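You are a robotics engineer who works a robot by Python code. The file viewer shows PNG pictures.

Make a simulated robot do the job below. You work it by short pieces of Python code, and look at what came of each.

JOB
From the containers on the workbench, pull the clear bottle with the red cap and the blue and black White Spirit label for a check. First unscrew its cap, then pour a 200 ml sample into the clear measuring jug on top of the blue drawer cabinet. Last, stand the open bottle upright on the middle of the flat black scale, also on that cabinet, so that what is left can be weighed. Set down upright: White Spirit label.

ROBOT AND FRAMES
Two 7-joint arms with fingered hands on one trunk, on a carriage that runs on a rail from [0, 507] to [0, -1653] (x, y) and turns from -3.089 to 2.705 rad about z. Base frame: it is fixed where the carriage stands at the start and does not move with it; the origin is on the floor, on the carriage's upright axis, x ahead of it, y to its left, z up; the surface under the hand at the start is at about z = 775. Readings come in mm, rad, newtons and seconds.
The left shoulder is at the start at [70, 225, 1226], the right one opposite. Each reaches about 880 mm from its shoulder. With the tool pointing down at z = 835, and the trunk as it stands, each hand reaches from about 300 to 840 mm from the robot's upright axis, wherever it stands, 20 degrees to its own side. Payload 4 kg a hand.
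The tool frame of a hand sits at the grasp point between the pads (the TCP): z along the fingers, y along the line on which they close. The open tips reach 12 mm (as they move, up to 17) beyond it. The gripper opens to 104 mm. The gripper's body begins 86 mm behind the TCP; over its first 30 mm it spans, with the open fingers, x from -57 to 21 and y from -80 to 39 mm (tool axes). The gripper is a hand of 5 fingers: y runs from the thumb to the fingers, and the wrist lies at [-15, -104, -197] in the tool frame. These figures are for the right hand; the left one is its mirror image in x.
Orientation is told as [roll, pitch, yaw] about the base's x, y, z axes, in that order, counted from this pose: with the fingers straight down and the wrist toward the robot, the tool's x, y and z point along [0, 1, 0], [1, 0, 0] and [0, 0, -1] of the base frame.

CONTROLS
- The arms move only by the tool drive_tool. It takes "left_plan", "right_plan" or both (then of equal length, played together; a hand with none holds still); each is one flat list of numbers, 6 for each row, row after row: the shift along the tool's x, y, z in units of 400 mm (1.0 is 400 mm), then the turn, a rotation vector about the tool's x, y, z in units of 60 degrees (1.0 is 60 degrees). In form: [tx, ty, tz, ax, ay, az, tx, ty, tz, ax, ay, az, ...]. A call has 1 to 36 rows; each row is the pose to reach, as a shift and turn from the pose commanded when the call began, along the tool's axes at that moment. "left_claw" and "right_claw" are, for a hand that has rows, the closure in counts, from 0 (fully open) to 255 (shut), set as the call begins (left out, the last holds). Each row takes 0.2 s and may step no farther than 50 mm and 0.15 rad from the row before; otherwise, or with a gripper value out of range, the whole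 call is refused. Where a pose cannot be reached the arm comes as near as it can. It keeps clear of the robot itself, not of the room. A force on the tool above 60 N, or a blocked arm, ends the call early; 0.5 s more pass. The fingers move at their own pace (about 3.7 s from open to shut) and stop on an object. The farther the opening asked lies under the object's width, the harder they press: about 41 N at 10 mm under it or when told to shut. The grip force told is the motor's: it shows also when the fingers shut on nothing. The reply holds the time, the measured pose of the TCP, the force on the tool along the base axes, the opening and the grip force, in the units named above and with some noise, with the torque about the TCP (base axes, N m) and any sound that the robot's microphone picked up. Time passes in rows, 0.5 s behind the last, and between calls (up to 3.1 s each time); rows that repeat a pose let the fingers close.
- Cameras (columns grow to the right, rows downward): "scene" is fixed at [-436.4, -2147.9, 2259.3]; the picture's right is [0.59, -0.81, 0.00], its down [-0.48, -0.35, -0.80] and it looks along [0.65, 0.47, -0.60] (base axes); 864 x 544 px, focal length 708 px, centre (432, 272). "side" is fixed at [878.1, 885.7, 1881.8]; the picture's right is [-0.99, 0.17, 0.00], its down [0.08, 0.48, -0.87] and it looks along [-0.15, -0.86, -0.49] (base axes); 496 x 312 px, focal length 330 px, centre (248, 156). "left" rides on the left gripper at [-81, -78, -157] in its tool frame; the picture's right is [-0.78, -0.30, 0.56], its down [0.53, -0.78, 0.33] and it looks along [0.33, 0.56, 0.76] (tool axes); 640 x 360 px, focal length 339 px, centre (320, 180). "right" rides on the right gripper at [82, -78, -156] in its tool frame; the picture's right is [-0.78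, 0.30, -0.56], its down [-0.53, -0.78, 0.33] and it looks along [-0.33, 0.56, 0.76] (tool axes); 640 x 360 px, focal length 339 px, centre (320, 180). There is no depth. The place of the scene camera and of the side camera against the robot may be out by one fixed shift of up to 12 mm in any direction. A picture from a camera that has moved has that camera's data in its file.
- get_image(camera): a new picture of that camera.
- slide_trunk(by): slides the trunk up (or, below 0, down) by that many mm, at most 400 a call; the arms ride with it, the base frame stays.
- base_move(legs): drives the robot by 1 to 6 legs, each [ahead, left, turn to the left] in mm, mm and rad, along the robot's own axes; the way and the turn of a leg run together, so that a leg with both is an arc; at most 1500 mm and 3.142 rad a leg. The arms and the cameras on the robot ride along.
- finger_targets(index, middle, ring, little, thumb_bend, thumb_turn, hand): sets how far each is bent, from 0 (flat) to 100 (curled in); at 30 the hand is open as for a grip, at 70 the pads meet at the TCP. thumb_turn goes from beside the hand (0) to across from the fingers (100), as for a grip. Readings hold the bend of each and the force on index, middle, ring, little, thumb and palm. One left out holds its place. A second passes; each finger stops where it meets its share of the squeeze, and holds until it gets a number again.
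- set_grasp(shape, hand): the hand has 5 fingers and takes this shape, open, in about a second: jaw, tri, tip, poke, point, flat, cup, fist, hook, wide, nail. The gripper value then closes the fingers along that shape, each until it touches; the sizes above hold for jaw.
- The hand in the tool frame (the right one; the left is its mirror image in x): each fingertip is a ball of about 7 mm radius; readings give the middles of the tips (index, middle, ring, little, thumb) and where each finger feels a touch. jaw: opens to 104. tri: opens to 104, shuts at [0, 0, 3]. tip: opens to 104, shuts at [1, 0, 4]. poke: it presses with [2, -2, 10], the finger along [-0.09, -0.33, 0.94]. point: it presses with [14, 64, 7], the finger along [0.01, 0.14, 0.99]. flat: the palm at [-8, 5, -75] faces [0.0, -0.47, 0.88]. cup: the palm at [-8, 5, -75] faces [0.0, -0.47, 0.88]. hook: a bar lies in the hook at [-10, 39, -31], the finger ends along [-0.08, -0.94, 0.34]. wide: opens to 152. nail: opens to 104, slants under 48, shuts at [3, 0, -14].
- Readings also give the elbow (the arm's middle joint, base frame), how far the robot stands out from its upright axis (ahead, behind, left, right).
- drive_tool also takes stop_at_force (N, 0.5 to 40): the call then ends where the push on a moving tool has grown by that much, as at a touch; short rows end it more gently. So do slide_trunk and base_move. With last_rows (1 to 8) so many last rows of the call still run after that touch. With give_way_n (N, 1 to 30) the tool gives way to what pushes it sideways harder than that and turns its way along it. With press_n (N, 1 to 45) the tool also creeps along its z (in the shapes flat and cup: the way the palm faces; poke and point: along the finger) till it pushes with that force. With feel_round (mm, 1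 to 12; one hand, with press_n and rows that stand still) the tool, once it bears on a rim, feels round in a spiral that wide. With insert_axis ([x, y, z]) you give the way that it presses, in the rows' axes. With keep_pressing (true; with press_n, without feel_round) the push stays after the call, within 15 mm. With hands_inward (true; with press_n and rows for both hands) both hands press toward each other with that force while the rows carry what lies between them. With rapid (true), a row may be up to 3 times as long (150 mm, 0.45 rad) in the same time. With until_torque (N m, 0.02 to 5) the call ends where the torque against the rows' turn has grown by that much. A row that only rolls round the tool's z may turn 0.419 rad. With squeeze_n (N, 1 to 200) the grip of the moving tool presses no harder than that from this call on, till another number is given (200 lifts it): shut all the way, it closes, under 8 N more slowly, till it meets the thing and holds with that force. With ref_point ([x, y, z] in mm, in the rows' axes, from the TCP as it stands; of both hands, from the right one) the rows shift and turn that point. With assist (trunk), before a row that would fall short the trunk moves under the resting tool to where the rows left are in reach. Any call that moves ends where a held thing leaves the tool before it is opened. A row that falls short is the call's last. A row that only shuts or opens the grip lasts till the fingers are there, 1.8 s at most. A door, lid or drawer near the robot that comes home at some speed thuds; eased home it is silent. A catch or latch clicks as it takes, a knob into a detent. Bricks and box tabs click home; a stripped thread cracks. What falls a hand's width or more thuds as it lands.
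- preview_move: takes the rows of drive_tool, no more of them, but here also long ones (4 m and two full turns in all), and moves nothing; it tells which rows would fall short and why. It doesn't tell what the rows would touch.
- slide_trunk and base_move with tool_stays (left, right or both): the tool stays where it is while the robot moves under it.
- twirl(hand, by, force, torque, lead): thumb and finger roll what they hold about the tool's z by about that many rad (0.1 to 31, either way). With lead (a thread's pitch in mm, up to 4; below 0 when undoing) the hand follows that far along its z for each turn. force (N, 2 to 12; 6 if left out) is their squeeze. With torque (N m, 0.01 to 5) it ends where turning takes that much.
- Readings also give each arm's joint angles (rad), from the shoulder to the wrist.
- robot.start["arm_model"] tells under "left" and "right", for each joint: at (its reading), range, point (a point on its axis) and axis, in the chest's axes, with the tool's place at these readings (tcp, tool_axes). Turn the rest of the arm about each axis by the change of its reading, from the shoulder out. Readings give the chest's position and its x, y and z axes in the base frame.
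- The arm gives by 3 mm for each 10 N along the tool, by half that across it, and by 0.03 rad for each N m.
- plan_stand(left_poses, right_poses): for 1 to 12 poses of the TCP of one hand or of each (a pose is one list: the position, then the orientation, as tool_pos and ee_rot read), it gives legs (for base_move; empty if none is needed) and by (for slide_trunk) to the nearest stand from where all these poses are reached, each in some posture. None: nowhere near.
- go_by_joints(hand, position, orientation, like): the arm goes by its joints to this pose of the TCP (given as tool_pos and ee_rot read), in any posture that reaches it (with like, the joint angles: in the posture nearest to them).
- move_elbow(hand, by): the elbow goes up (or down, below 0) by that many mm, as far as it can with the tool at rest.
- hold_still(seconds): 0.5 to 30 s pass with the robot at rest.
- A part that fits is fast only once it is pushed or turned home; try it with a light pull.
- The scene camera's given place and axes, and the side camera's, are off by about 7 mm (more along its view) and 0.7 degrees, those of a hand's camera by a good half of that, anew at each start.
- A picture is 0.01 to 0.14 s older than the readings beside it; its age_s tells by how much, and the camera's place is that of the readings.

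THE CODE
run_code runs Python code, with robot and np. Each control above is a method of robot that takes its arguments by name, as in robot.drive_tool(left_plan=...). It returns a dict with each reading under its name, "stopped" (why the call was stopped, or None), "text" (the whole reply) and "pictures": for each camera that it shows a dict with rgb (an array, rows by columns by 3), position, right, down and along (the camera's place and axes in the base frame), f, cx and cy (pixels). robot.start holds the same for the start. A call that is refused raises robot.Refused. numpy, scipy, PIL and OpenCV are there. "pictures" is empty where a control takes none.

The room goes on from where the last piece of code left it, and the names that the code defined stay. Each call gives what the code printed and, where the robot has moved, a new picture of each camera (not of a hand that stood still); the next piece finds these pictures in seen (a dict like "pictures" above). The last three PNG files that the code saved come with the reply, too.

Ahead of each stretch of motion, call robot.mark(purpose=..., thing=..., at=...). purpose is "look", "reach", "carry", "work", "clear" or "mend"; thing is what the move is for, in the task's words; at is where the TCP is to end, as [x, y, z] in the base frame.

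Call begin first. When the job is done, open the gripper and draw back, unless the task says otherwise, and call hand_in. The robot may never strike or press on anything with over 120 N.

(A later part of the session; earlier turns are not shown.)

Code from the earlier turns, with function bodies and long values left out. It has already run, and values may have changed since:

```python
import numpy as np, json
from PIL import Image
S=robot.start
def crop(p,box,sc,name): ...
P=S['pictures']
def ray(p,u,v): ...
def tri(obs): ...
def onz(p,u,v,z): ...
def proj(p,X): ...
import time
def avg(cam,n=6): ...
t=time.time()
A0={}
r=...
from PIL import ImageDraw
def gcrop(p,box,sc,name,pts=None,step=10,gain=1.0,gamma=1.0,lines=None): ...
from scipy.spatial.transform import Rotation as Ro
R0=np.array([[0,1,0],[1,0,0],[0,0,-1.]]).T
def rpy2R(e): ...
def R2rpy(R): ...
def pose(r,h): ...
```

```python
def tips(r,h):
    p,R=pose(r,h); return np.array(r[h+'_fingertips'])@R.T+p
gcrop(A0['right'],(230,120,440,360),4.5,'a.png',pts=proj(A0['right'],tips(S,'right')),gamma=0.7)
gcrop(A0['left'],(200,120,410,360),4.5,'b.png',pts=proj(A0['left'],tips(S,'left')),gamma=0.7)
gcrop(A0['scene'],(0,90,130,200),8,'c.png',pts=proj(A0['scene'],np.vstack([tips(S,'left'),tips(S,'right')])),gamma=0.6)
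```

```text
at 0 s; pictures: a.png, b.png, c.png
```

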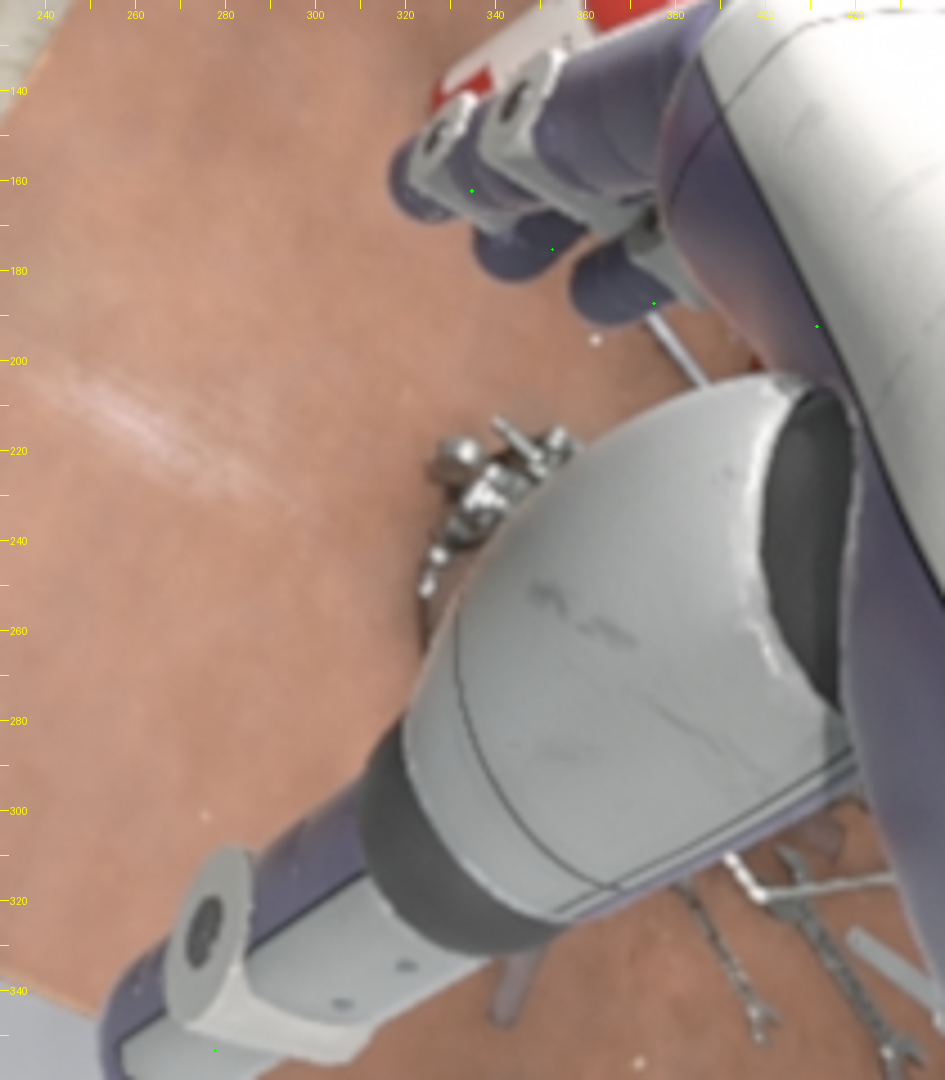

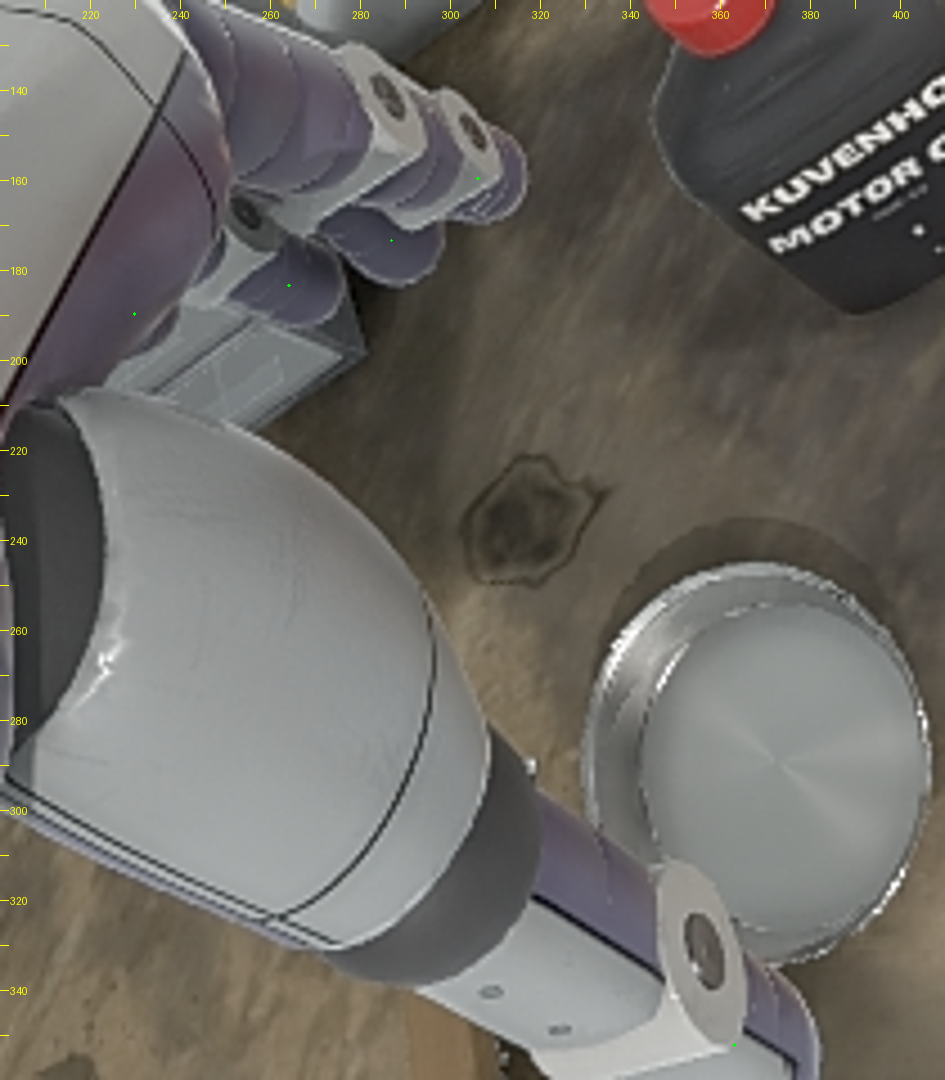

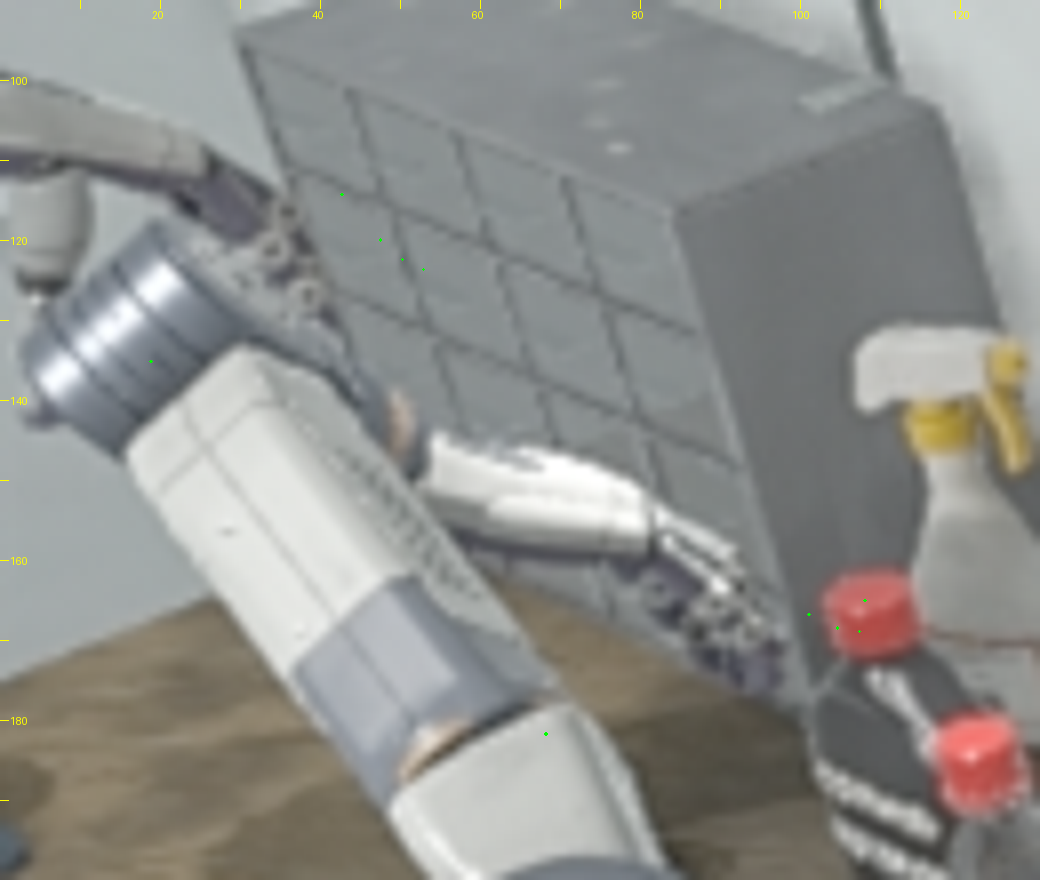

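```python
from scipy.optimize import least_squares
CAMS=['scene','side','left','right']
CAL={c:np.zeros(6) for c in CAMS}
def corr(p,c,cal=None):
    k=(CAL if cal is None else cal)[c]
    M=np.stack([p['right'],p['down'],p['along']],1); U,_,V=np.linalg.svd(M); M=U@V
    M2=M@Ro.from_rotvec(k[3:]).as_matrix()
    q=dict(p); q['position']=np.array(p['position'])+M@k[:3]; q['right'],q['down'],q['along']=M2.T
    return q
IM={('0',c):A0[c] for c in CAMS}
OBS=[] # (name, key, u,v,sigma)
def add(name,sig=0.7,tag='0',**kw):
    for c,(u,v) in kw.items(): OBS.append((name,(tag,c),u,v,sig))
add('capW',0.5,left=(512.4,45.6),right=(181.2,23.8),scene=(122,181.7),side=(242.6,249.4))
add('piston',0.5,left=(437.6,97),right=(155.5,28.8),scene=(157.4,208),side=(203.2,311.3))
add('oilcap',0.7,left=(355.5,114),scene=(108.6,163.9),side=(227.7,302.8))
add('tblFL',right=(139.3,297.3),scene=(101.7,285.8),side=(294.9,260.4))
add('tblBL',1.2,right=(284.3,56.6),scene=(229.5,213),side=(153.5,276.5))
add('tblFR',scene=(391.7,456.3),side=(248.6,136.8))
add('tblBR',scene=(509.3,330),side=(167.8,141.8))
add('cabBL',scene=(548,300.7),side=(169,110.8))
add('cabFL',scene=(462.7,393.5),side=(228.6,108.6))
add('cabFR',scene=(738.7,531.5),side=(221.3,83.2))
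add('cabBR',scene=(791.7,398.7),side=(172,85.2))
add('spray',scene=(237.7,203.7),side=(186.2,208.2))
add('drum',1.5,left=(386,76),scene=(174.5,190.5))
add('pc',1.0,left=(171.5,95.5),scene=(117.3,103.3))
add('br1',1.0,left=(132.5,95),scene=(107.7,88.5))
add('br2',1.0,left=(54,176),scene=(66.3,73.3))
add('logo',0.8,scene=(575,358.5),side=(193.5,101))
add('disp',0.8,scene=(543.3,399.5),side=(215.6,100.6))
KNOWN={}
nomR=np.array([[6,58.5,3],[-10.8,59,4],[-28,59.5,0],[-43,57,-19],[0,-59,2]],float)
for h in ('left','right'):
    p,R=pose(S,h); n=nomR*([-1,1,1] if h=='left' else [1,1,1])
    for i in range(5): KNOWN[h[0]+str(i)]=p+R@n[i]
add('r0',1.0,right=(326.3,159.2),scene=(88.7,172.8))
add('r1',1.0,right=(344.6,172.4),scene=(92.6,174.8))
add('r2',1.0,right=(366.8,182.5),scene=(95.6,174.6))
add('l0',1.0,left=(307,159.5));add('l1',1.0,left=(288.3,173.2));add('l2',1.0,left=(266,182.5))
add('r4',1.0,side=(312.8,176.3));add('l4',1.0,side=(336.8,239.1))
def extra(X):
    r=[(X[n][2]-X['cabBL'][2])/1 for n in ('cabFL','cabFR','cabBR')]
    r+=[(X[n][2]-X['tblFL'][2])/1 for n in ('tblBL','tblFR','tblBR')]
    r+=[(X['tblFL'][2]-776)/4,(X['logo'][2]-X['disp'][2])/1]
    r+=list((X['cabBL']-X['cabFL']-X['cabBR']+X['cabFR'])[:2]/1.5)
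    r+=[(X['cabBL']-X['cabFL'])@(X['cabFR']-X['cabFL'])/700/1.5]
    return r
def BA(verbose=True):
    names=sorted({o[0] for o in OBS if o[0] not in KNOWN})
    x0=np.concatenate([np.concatenate([CAL[c] for c in CAMS])]+[tri([(corr(IM[o[1]],o[1][1]),o[2],o[3]) for o in OBS if o[0]==n])[0] for n in names])
    def un(x):
        cal={c:x[6*i:6*i+6] for i,c in enumerate(CAMS)}
        X=dict(KNOWN);X.update({n:x[24+3*i:27+3*i] for i,n in enumerate(names)});return cal,X
    def f(x):
        cal,X=un(x);r=[]
        C={k:corr(IM[k],k[1],cal) for k in {o[1] for o in OBS}}
        for n,k,u,v,s in OBS: r+=list((proj(C[k],X[n])[0]-[u,v])/s)
        for c in CAMS:
            st,sr=(8,0.010) if c in('scene','side') else (3,0.006)
            r+=list(cal[c][:3]/st)+list(cal[c][3:]/sr)
        return np.array(r+extra(X))
    s=least_squares(f,x0,x_scale='jac',loss='soft_l1',f_scale=2)
    cal,X=un(s.x)
    if verbose:
        for c in CAMS: print(c,cal[c][:3].round(1),np.degrees(cal[c][3:]).round(2))
        for n in names: print(n,X[n].round(1),[ (o[1][0]+o[1][1][:2],(s.fun[2*i:2*i+2]*o[4]).round(1).tolist()) for i,o in enumerate(OBS) if o[0]==n])
    return cal,X
CAL,X=BA()
C0={c:corr(A0[c],c) for c in CAMS}
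```

```text
scene [4.8 3.  0.4] [0.38 0.68 0.42]
side [ 2.3  2.1 -1.3] [ 0.26 -0.12 -0.96]
left [-1.6 -0.1 -2.2] [-0.13  0.24  0.14]
right [ 3.7  1.8 -2.3] [-0.07  0.41  0.65]
br1 [1094.1  571.3 1128. ] [('0le', [0.1, 0.0]), ('0sc', [-0.0, -0.1])]
br2 [1094.4  870.  1129.1] [('0le', [0.2, 0.0]), ('0sc', [-0.2, -0.5])]
cabBL [ 1077.5 -1500.7   968.7] [('0sc', [-0.1, -0.1]), ('0si', [-0.1, 0.4])]
cabBR [ 1079.  -2174.6   968.6] [('0sc', [-0.0, 0.0]), ('0si', [0.1, -0.4])]
cabFL [  624.9 -1501.3   968.6] [('0sc', [0.2, -0.1]), ('0si', [0.3, -0.1])]
cabFR [  626.3 -2175.2   968.8] [('0sc', [-0.1, 0.1]), ('0si', [-0.4, -0.1])]
capW [ 745.4   28.2 1018.4] [('0le', [0.2, 0.0]), ('0ri', [-0.2, -0.3]), ('0sc', [0.3, 0.6]), ('0si', [-0.3, -0.3])]
disp [  714.5 -1677.5   977.1] [('0sc', [-0.0, -0.0]), ('0si', [-0.1, -0.3])]
drum [1025.3  163.6  808.3] [('0le', [-0.1, -0.1]), ('0sc', [-0.1, 0.3])]
logo [  891.8 -1676.7   977.1] [('0sc', [0.0, 0.0]), ('0si', [-0.1, 0.2])]
oilcap [819.5 224.1 999.5] [('0le', [-0.1, 0.0]), ('0sc', [0.0, 0.3]), ('0si', [-0.1, -0.2])]
pc [1091.3  525.  1074.5] [('0le', [-0.0, -0.0]), ('0sc', [-0.0, 0.1])]
piston [897.3 106.8 810.6] [('0le', [-0.1, 0.1]), ('0ri', [0.5, 0.0]), ('0sc', [-0.4, -0.2]), ('0si', [0.3, 0.6])]
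spray [ 950.4 -326.1  951.6] [('0sc', [-0.2, 0.2]), ('0si', [-0.3, -0.2])]
tblBL [1091.  -113.2  776.7] [('0ri', [-1.6, 0.6]), ('0sc', [4.9, -2.0]), ('0si', [1.1, -0.1])]
tblBR [ 1098.7 -1373.5   776.6] [('0sc', [0.0, 0.0]), ('0si', [0.0, 0.0])]
tblFL [ 489.9 -113.9  776.6] [('0ri', [-0.1, -0.0]), ('0sc', [-0.2, 0.0]), ('0si', [-0.3, -0.4])]
tblFR [  488.  -1375.6   776.6] [('0sc', [0.1, -0.0]), ('0si', [0.2, 0.2])]
at 0 s; pictures: none, as the robot has not moved
```

```python
OBS[:]=[o for o in OBS if not(o[0]=='tblBL' and o[1][1]=='scene')]
CAL,X=BA(False);C0={c:corr(A0[c],c) for c in CAMS}
print(X['capW'],X['cabFL'],X['disp'],X['logo'])
def circ(c,r,n=48,R=np.eye(3)):
    a=np.linspace(0,2*np.pi,n,endpoint=False); return np.array(c)+r*np.stack([np.cos(a),np.sin(a),0*a],1)@R.T
sc=C0['scene']
print('scale',[onz(sc,u,v,977).round() for u,v in [(549,342),(609,367.5),(569.5,421.5),(509,392.5)]])
print('jug bottom',onz(sc,697.6,457.3,962), tri([(sc,697.6,457.3),(C0['side'],205.8,88.5)]))
print('jug top',tri([(sc,713,415.5),(C0['side'],205.5,72.5)]))
print('roll',tri([(C0['right'],233.5,76),(sc,169,209),(C0['side'],211.7,265),(C0['left'],526.5,27)]))
print('bowl',onz(C0['left'],373,290,778),onz(C0['left'],405,280,810),onz(C0['left'],330,290,810))
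print('oil',[onz(C0['left'],u,v,775).round() for u,v in [(390,190),(435,163)]],onz(C0['right'],90,46,775))
B=X['capW'][:2]
prof=[(775,38),(790,42),(920,42),(995,18),(1018,17.5)]
pts=np.vstack([circ([*B,z],r) for z,r in prof])
gcrop(A0['left'],(470,20,590,170),7,'a.png',pts=proj(C0['left'],pts),gamma=0.8)
gcrop(A0['right'],(100,0,220,150),7,'b.png',pts=proj(C0['right'],pts),gamma=0.8)
gcrop(A0['scene'],(100,170,170,250),12,'c.png',pts=proj(sc,pts),gamma=0.8)
```

```text
[ 745.72610566   28.22780987 1018.5950518 ] [  624.78871588 -1500.78006702   968.25265923] [  714.28791571 -1676.92470995   976.75275842] [  891.34927884 -1676.11212919   976.8115201 ]
scale [array([  909., -1591.,   977.]), array([  911., -1763.,   977.]), array([  687., -1761.,   977.]), array([  686., -1597.,   977.])]
jug bottom [  771.41269081 -2042.67863268   962.        ] (array([  773.91628203, -2042.91764036,   961.56732785]), [1.6, 1.6])
jug top (array([  769.34549695, -2045.297568  ,  1106.16807488]), [1.6, 1.6])
roll (array([855.64914392, -47.08742175, 879.96256476]), [2.7, 2.9, 2.8, 4.5])
bowl [641.63243285 391.59542189 778.        ] [623.84234764 318.24829747 810.        ] [669.33339643 460.07919554 810.        ]
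oil [array([801., 278., 775.]), array([799., 178., 775.])] [811.16812301 167.26392659 775.        ]
at 0 s; pictures: a.png, b.png, c.png
```

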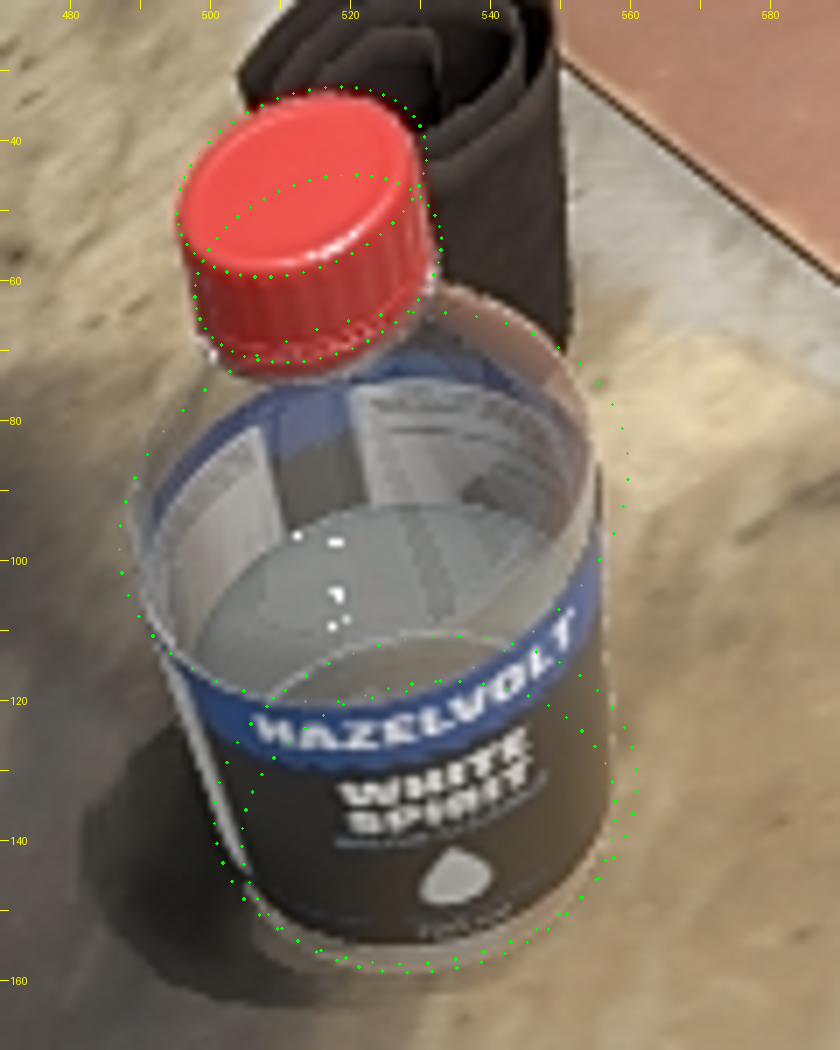

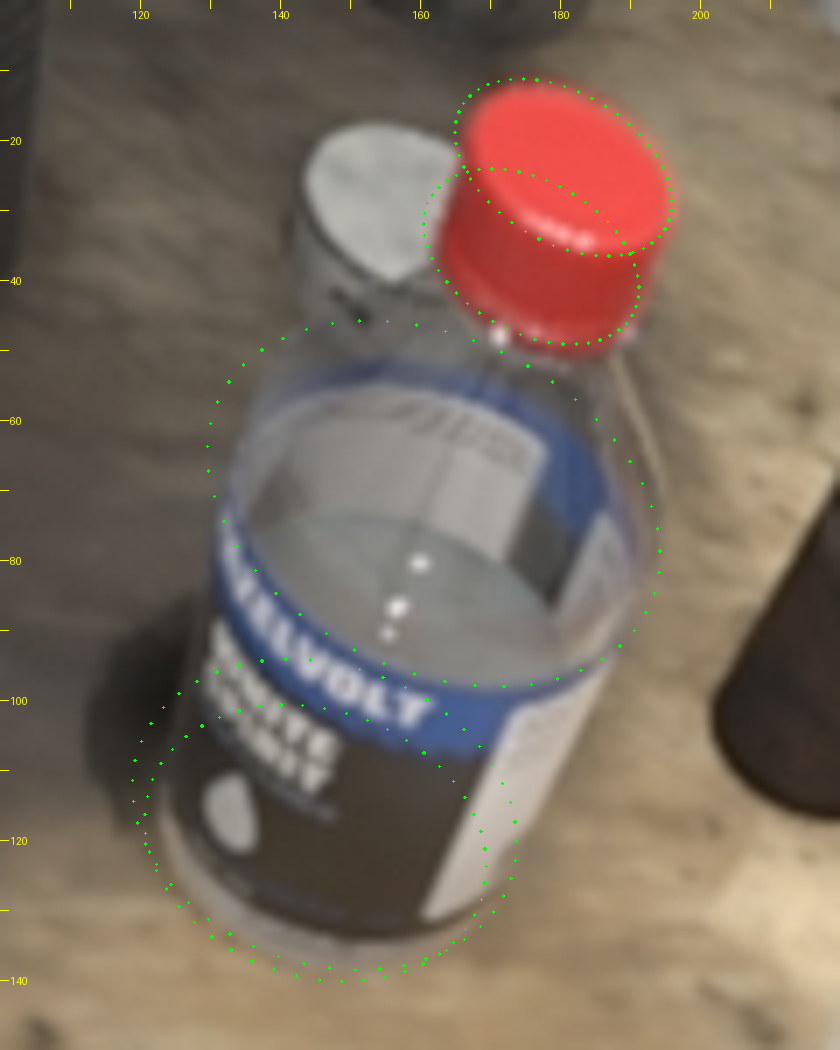

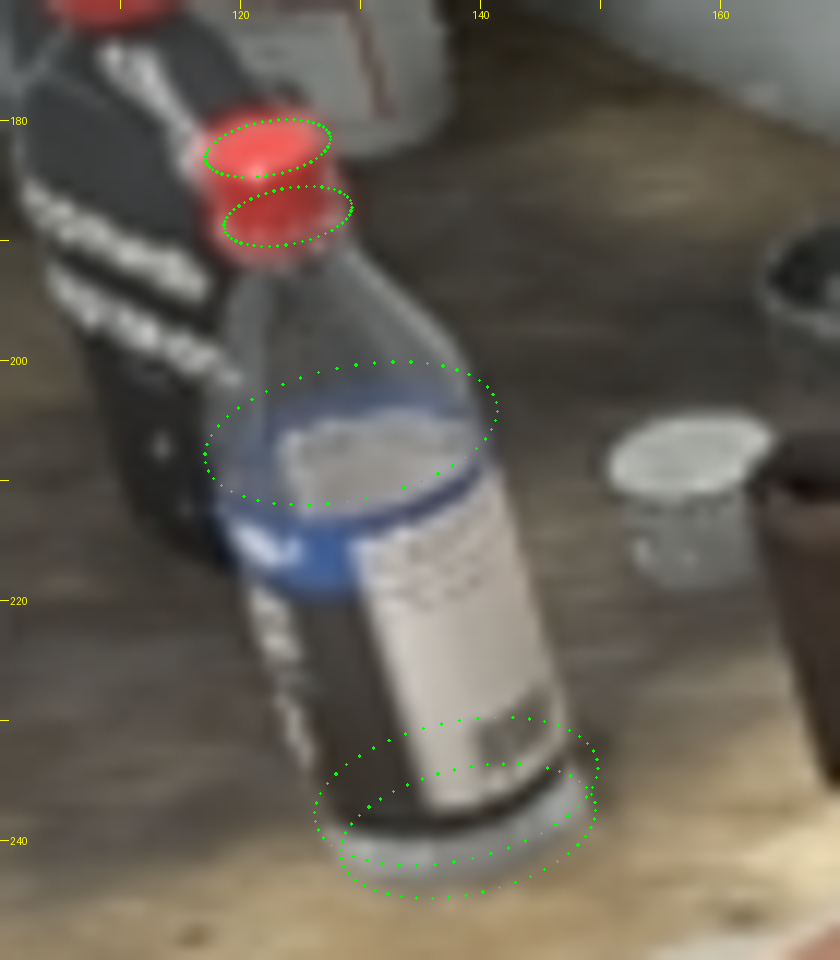

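```python
B=np.array([745.7,28.6])
prof=[(776,35),(797,38.3),(858,37.5),(912,38.3),(935,37),(955,30.5),(975,20),(992,17),(1017,16.7)]
pts=np.vstack([circ([*B,z],r,60) for z,r in prof])
gcrop(A0['left'],(470,20,590,170),7,'a.png',pts=proj(C0['left'],pts),gamma=0.8)
im1=Image.open('a.png').copy()
gcrop(A0['right'],(100,0,220,150),7,'b.png',pts=proj(C0['right'],pts),gamma=0.8)
im2=Image.open('b.png').copy()
def hcat(ims,name):
    W=sum(i.width for i in ims);H=max(i.height for i in ims);o=Image.new('RGB',(W,H));x=0
    for i in ims:o.paste(i,(x,0));x+=i.width
    o.save(name)
gcrop(A0['scene'],(100,170,170,250),12,'c.png',pts=proj(sc,pts),gamma=0.8);im3=Image.open('c.png').copy()
gcrop(A0['side'],(220,240,265,310),14,'c.png',pts=proj(C0['side'],pts),gamma=0.8);im4=Image.open('c.png').copy()
hcat([im1,im2],'a.png');hcat([im3,im4],'b.png')
J=np.array([771.5,-2042.7])
pts=np.vstack([circ([*J,962],50),circ([*J,1108],57)])
gcrop(A0['scene'],(660,375,760,485),9,'c.png',gamma=0.7,gain=1.3,pts=proj(sc,pts))
```

```text
at 0 s; pictures: a.png, b.png, c.png
```

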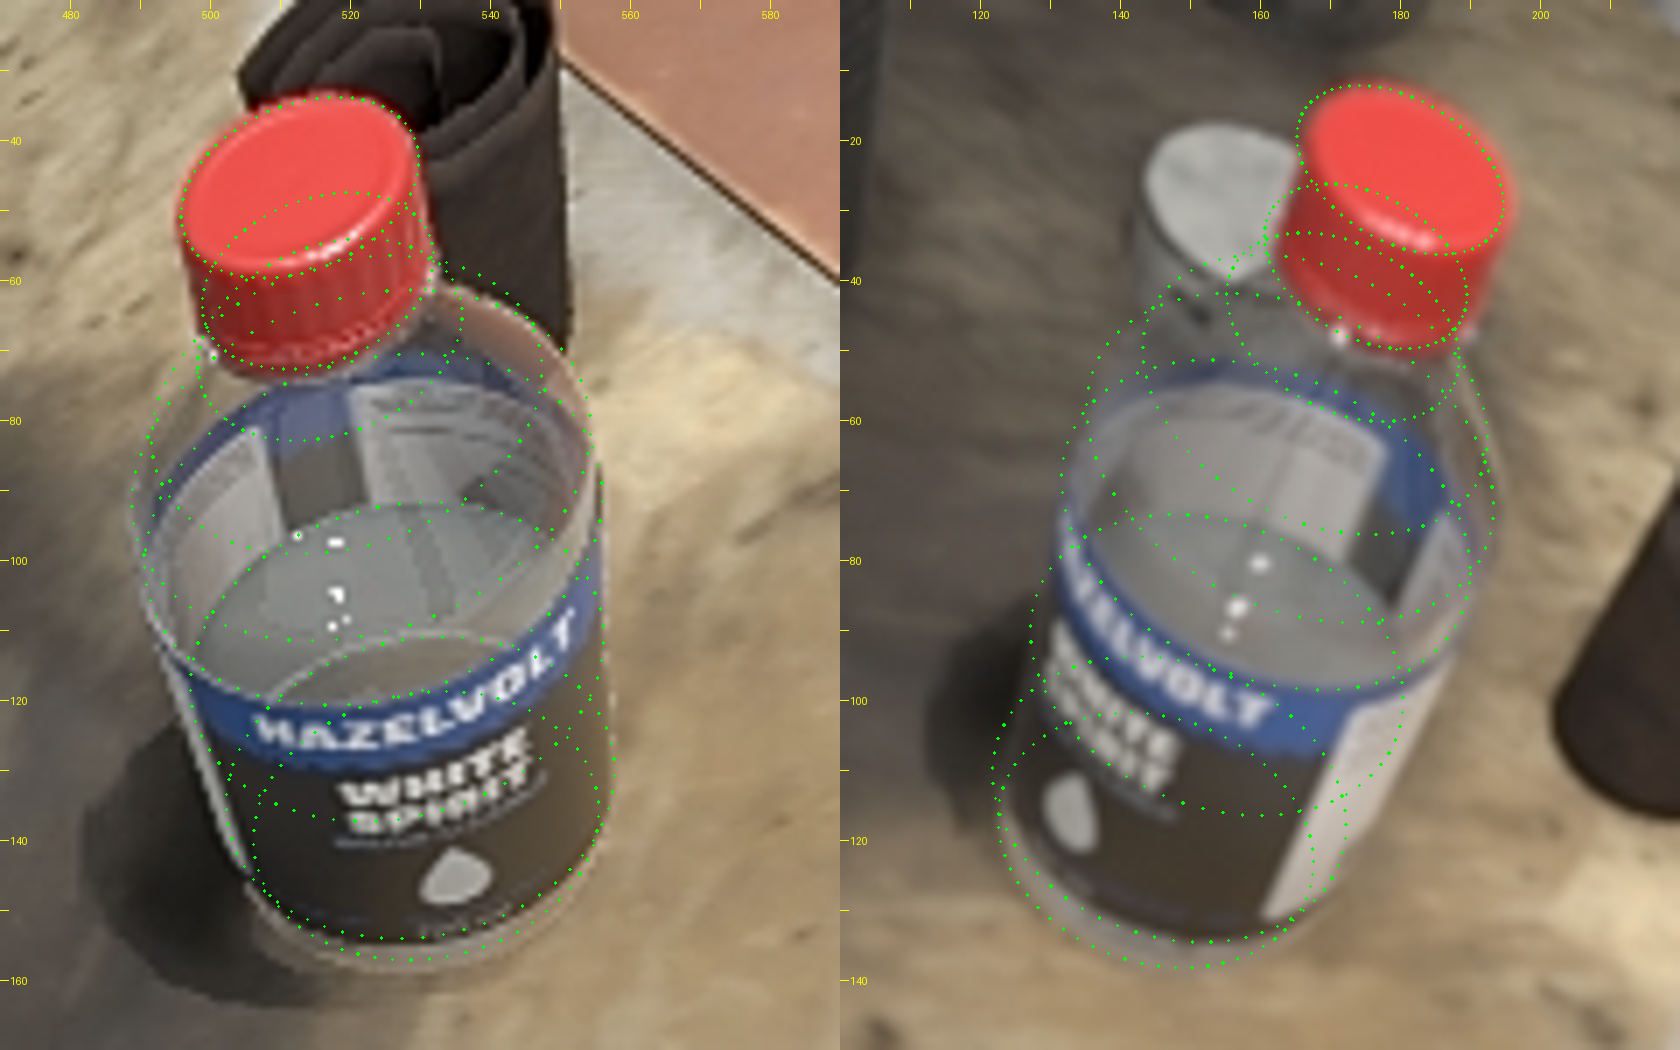

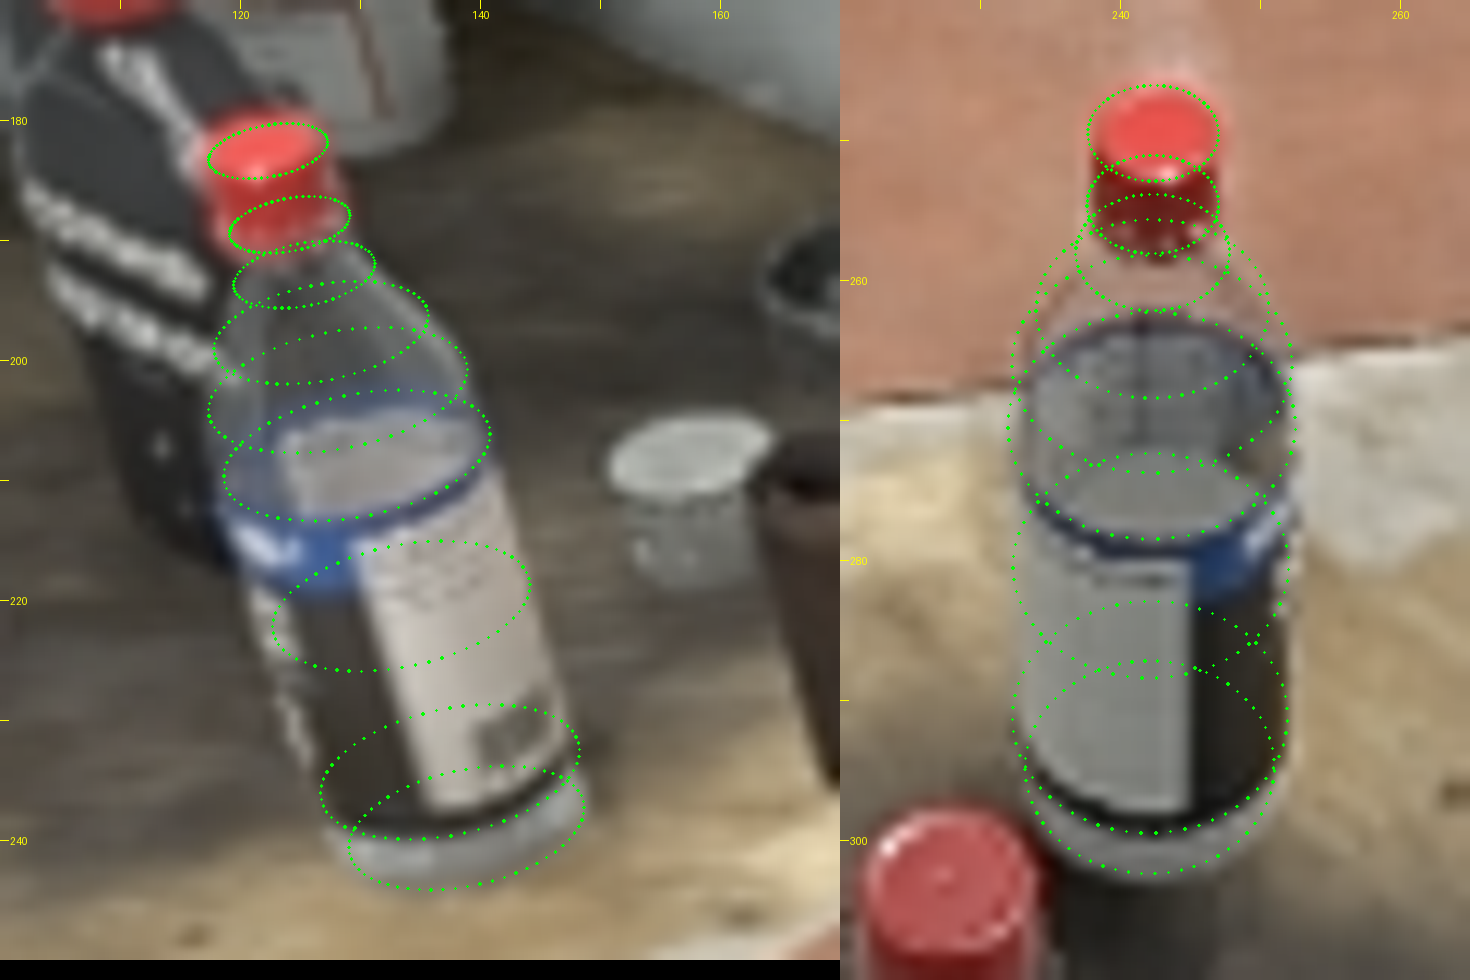

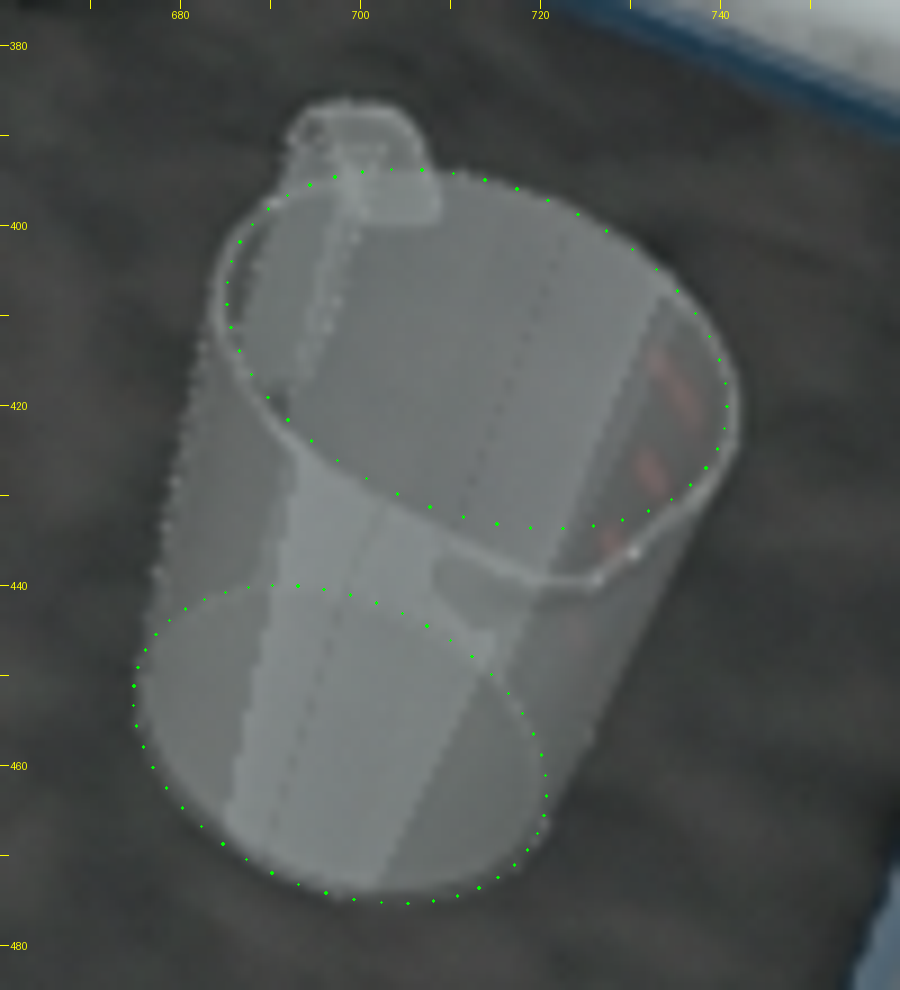

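```python
p,R=pose(S,'right')
def toolray(cam,u,v,p,R):
    o,d=ray(cam,u,v);return R.T@(o-p),R.T@d
for n,(u,v),xs in [('PIP',(344.5,142),(14,17,20)),('DIP',(327,149.5),(13,15,17)),('thIP',(275,327),(7,9,11)),('thumb mid',(335,305),(-3,0,3,6)),('thumb fat',(375,265),(-3,0,3,6))]:
    o,d=toolray(C0['right'],u,v,p,R)
    print(n,[(o+d*(x-o[0])/d[0]).round(0).tolist() for x in xs])
AM=S['arm_model']
def fk(h,q,full=False):
    m=AM[h];Rm=np.eye(3);t=np.zeros(3);pts=[];axs=[]
    for i in range(7):
        a=np.array(m['axis'][i]);a=a/np.linalg.norm(a);c=np.array(m['point'][i])
        pts.append(Rm@c+t);axs.append(Rm@a)
        th=q[i]-m['at'][i];K=np.array([[0,-a[2],a[1]],[a[2],0,-a[0]],[-a[1],a[0],0]])
        Ri=np.eye(3)+np.sin(th)*K+(1-np.cos(th))*K@K
        t=Rm@(c-Ri@c)+t;Rm=Rm@Ri
    p=Rm@np.array(m['tcp'])+t;Rt=Rm@np.array(m['tool_axes']).T
    return (p,Rt,np.array(pts),np.array(axs)) if full else (p,Rt)
for h in AM:
    pt=np.array(AM[h]['point']);print(h,np.linalg.norm(pt[3]-pt[1]),np.linalg.norm(pt[5]-pt[3]))
# outline of left hand from the side camera
pl,Rl=pose(S,'left')
g=[pl+Rl@np.array([0,y,z]) for y in range(-100,81,20) for z in range(-200,21,20)]
gcrop(A0['side'],(285,160,395,260),10,'a.png',pts=proj(C0['side'],np.array(g)),gamma=0.7)
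print('wall', onz(C0['side'],330,157,0),onz(C0['side'],275,160,0))
```

```text
PIP [[14.0, 48.0, -31.0], [17.0, 42.0, -37.0], [20.0, 36.0, -43.0]]
DIP [[13.0, 55.0, -9.0], [15.0, 51.0, -13.0], [17.0, 47.0, -18.0]]
thIP [[7.0, -51.0, -11.0], [9.0, -52.0, -15.0], [11.0, -53.0, -19.0]]
thumb mid [[-3.0, -39.0, -38.0], [0.0, -40.0, -42.0], [3.0, -42.0, -47.0], [6.0, -43.0, -51.0]]
thumb fat [[-3.0, -24.0, -58.0], [0.0, -26.0, -62.0], [3.0, -28.0, -66.0], [6.0, -30.0, -70.0]]
left 340.598091597707 320.66359319386413
right 340.5580860881151 320.6601004178724
wall [ -644.36599833 -2298.26521103     0.        ] [   15.02200886 -2319.08716874     0.        ]
at 0 s; pictures: a.png
```

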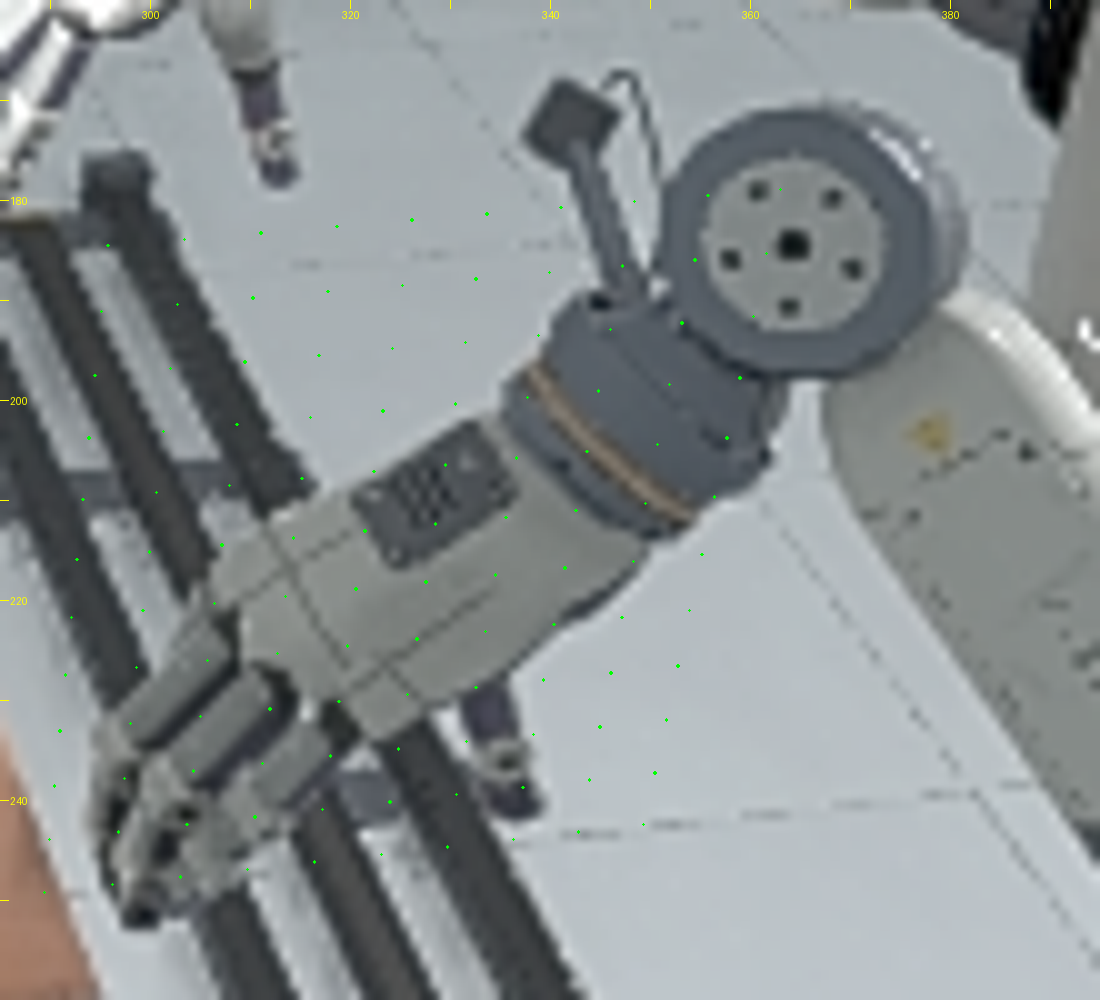

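```python
def Rz(a): return Ro.from_euler('z',a,degrees=True).as_matrix()
def Rdown(yaw): return Rz(yaw)@R0
def RsideL(phi):
    z=np.array([np.cos(np.radians(phi)),np.sin(np.radians(phi)),0]);x=np.array([0,0,-1.]);return np.stack([x,np.cross(z,x),z],1)
CMD={h:(pose(S,h)[0],R0.copy()) for h in ('left','right')}
def rows(h,poses,base=None):
    p0,Rb=CMD[h] if base is None else base;out=[]
    for p,R in poses:
        out+=list(Rb.T@(np.array(p)-p0)/400)+list(Ro.from_matrix(Rb.T@R).as_rotvec()/np.radians(60))
    return [float(v) for v in out]
for c in [(746,29,1010),(560,0,1030),(520,-50,1030),(480,0,1030)]:
    ys=list(range(-90,181,15))
    ps=[(np.array(c)+[0,0,60],Rdown(-45))]+[(c,Rdown(y)) for y in ys[:-1]]
    r=robot.preview_move(right_plan=rows('right',ps))
    print(c,r['text'])
print(r.keys())
```

```text
(746, 29, 1010) right hand would fall short: row 1, 2, 3, 4, 5, 11, 12, 13, 14, 15, 16, 17, 18, 19 (row 1: joint 2 at its end (1 is at the shoulder); short by 12.0 mm and 0.035 rad; no clear posture reaches the last pose from here; with assist the robot looks for a place from which the rows are in reach)
right fingertips at the last pose, as now bent (base frame): [[688.0, 39.0, 1008.0], [691.0, 55.0, 1007.0], [696.0, 72.0, 1011.0], [702.0, 86.0, 1030.0], [803.0, 14.0, 1009.0]]
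(560, 0, 1030) right hand would fall short: row 13, 14, 15, 16, 17, 18, 19 (row 13: joint 7 at its end (1 is at the shoulder); short by 1.0 mm and 0.262 rad; another posture of the arm reaches the last pose; with assist the robot looks for a place from which the rows are in reach)
right fingertips at the last pose, as now bent (base frame): [[502.0, 10.0, 1028.0], [505.0, 26.0, 1027.0], [510.0, 43.0, 1031.0], [516.0, 57.0, 1050.0], [617.0, -15.0, 1029.0]]
(520, -50, 1030) right hand would fall short: row 13, 14, 15, 16, 17, 18, 19 (row 13: joint 7 at its end (1 is at the shoulder); short by 0.0 mm and 0.262 rad; another posture of the arm reaches the last pose; with assist the robot looks for a place from which the rows are in reach)
right fingertips at the last pose, as now bent (base frame): [[462.0, -40.0, 1028.0], [465.0, -24.0, 1027.0], [470.0, -7.0, 1031.0], [476.0, 7.0, 1050.0], [577.0, -65.0, 1029.0]]
(480, 0, 1030) right hand would fall short: row 13, 14, 15, 16, 17, 18, 19 (row 13: joint 7 at its end (1 is at the shoulder); short by 0.0 mm and 0.087 rad; another posture of the arm reaches the last pose; with assist the robot looks for a place from which the rows are in reach)
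right fingertips at the last pose, as now bent (base frame): [[422.0, 10.0, 1028.0], [425.0, 26.0, 1027.0], [430.0, 43.0, 1031.0], [436.0, 57.0, 1050.0], [537.0, -15.0, 1029.0]]
dict_keys(['stopped', 'text', 'right hand would fall short', 'right fingertips at the last pose, as now bent (base frame)', 'pictures'])
at 0 s; pictures: scene, side
```

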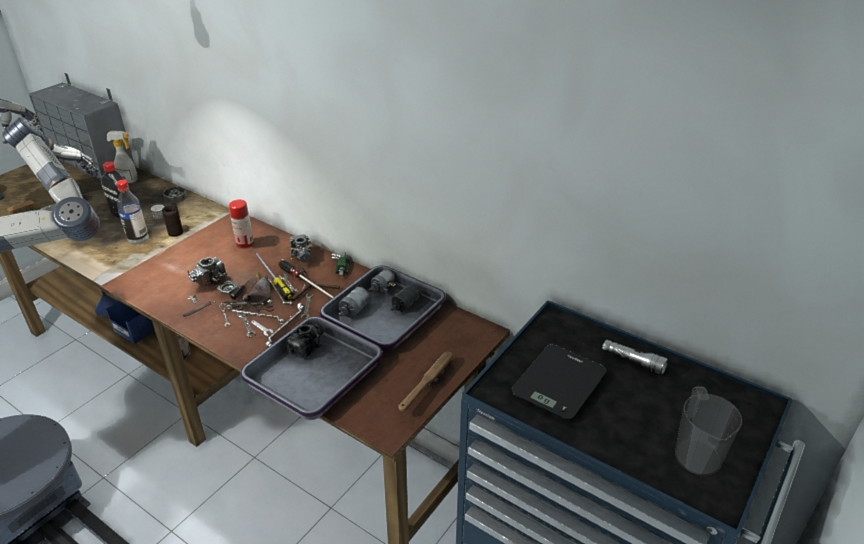

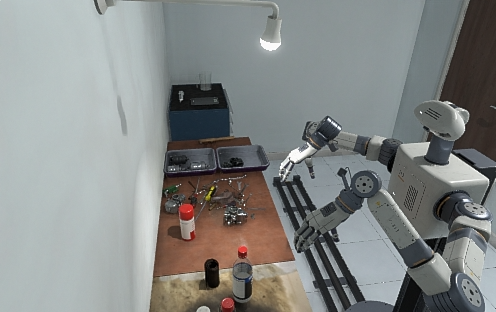

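```python
def chest(x=0,y=0,hd=0,z=1226.): return np.array([x,y,z],float),Rz(hd)
def ik(h,p,R,q0,ch,it=60,kc=0.05):
    pc=ch[1].T@(np.array(p,float)-ch[0]);Rc=ch[1].T@R
    rg=np.array(AM[h]['range']);mid=rg.mean(1);half=(rg[:,1]-rg[:,0])/2
    q=np.array(q0,float)
    for i in range(it):
        pp,RR,pts,ax=fk(h,q,True)
        e=np.r_[(pc-pp)/300,Ro.from_matrix(Rc@RR.T).as_rotvec()]
        Jm=np.vstack([np.cross(ax,pp-pts).T/300,ax.T])
        u=(q-mid)/half;W=np.diag(1/(1+20*u**8))
        Jp=W@Jm.T@np.linalg.inv(Jm@W@Jm.T+1e-4*np.eye(6))
        dq=Jp@e+(np.eye(7)-Jp@Jm)@(-kc*u**3)*(i<3)
        m=np.abs(dq).max()
        if m>0.2:dq*=0.2/m
        q=np.clip(q+dq,rg[:,0]+.02,rg[:,1]-.02)
        if i>=3 and np.linalg.norm(e)<1e-4:break
    return q,np.linalg.norm(e),pts@ch[1].T+ch[0]
def interp(a,b,n):
    rv=Ro.from_matrix(b[1]@a[1].T).as_rotvec()
    return [(np.array(a[0])+(np.array(b[0])-np.array(a[0]))*s,Ro.from_rotvec(rv*s).as_matrix()@a[1]) for s in np.arange(1,n+1)/n]
def follow(h,poses,q,ch,every=1,kc=0.05):
    for i,(p,R) in enumerate(poses):
        q,e,pts=ik(h,p,R,q,ch,kc=kc)
        if every and (i%every==every-1 or i==len(poses)-1): print(i,np.round(p),q.round(2),'e%.3f'%e,'elb',pts[3].round(),'wr',pts[5].round())
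    return q
GZ=880;GD=np.array([0,0,-10.])   # bottle axis in left tool frame
def Lpose(xy,zb,phi):
    R=RsideL(phi);return np.array([xy[0],xy[1],zb+GZ-775])-R@GD,R
qL0=np.array(S['left_joint angles']);qR0=np.array(S['right_joint angles'])
for phi in (-45,-60):
    print('phi',phi)
    g=Lpose(B,775,phi);pre=(g[0]-g[1][:,2]*90,g[1])
    q=follow('left',interp(CMD['left'],pre,20)+interp(pre,g,4),qL0,chest(),4)
    u=Lpose((550,0),800,phi-10)
    q=follow('left',interp(g,u,8),q,chest(),8)
qLu=q
```

```text
phi -45
3 [ 587.  201. 1152.] [ 1.28  0.91 -0.88  1.97  1.03 -1.45  1.12] e0.000 elb [ 286.  484. 1175.] wr [ 455.  256. 1324.]
7 [ 613.  172. 1084.] [ 0.96  0.92 -0.84  2.02  0.74 -1.11  1.44] e0.000 elb [ 257.  486. 1112.] wr [ 453.  255. 1217.]
11 [ 638.  143. 1016.] [ 0.61  0.77 -0.73  1.95  0.31 -0.82  1.76] e0.000 elb [ 228.  452. 1028.] wr [ 454.  238. 1101.]
15 [664. 114. 948.] [ 0.3   0.4  -0.48  1.72 -0.1  -0.48  1.9 ] e0.000 elb [180. 348. 928.] wr [461. 203. 982.]
19 [689.  85. 880.] [ 0.21 -0.09 -0.11  1.31 -0.36  0.05  1.86] e0.000 elb [160. 192. 899.] wr [476. 151. 865.]
23 [753.  22. 880.] [ 0.45 -0.26  0.02  0.93 -0.21  0.17  1.54] e0.000 elb [232. 137. 939.] wr [539.  87. 865.]
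7 [556.  -8. 905.] [-0.11 -0.08 -0.33  1.72 -0.04 -0.07  1.51] e0.000 elb [ 52. 193. 887.] wr [357.  93. 890.]
phi -60
3 [ 590.  203. 1152.] [ 1.28  0.9  -0.86  1.92  1.09 -1.44  1.04] e0.000 elb [ 287.  482. 1174.] wr [ 467.  267. 1328.]
7 [ 619.  177. 1084.] [ 0.97  0.91 -0.8   1.93  0.93 -1.06  1.24] e0.000 elb [ 258.  485. 1113.] wr [ 476.  278. 1224.]
11 [ 648.  151. 1016.] [ 0.68  0.81 -0.72  1.83  0.7  -0.68  1.44] e0.000 elb [ 234.  463. 1046.] wr [ 486.  275. 1108.]
15 [677. 124. 948.] [ 0.46  0.57 -0.61  1.58  0.54 -0.3   1.5 ] e0.000 elb [214. 400. 971.] wr [499. 254. 987.]
19 [706.  98. 880.] [ 0.46  0.35 -0.67  1.16  0.61  0.19  1.52] e0.000 elb [228. 331. 943.] wr [517. 216. 865.]
23 [751.  20. 880.] [ 0.62  0.13 -0.71  0.87  0.62  0.25  1.45] e0.000 elb [279. 258. 959.] wr [562. 139. 865.]
7 [553.  -9. 905.] [ 0.08  0.27 -0.56  1.68  0.61 -0.04  1.24] e0.000 elb [114. 307. 898.] wr [388. 140. 890.]
at 0 s; pictures: none, as the robot has not moved
```

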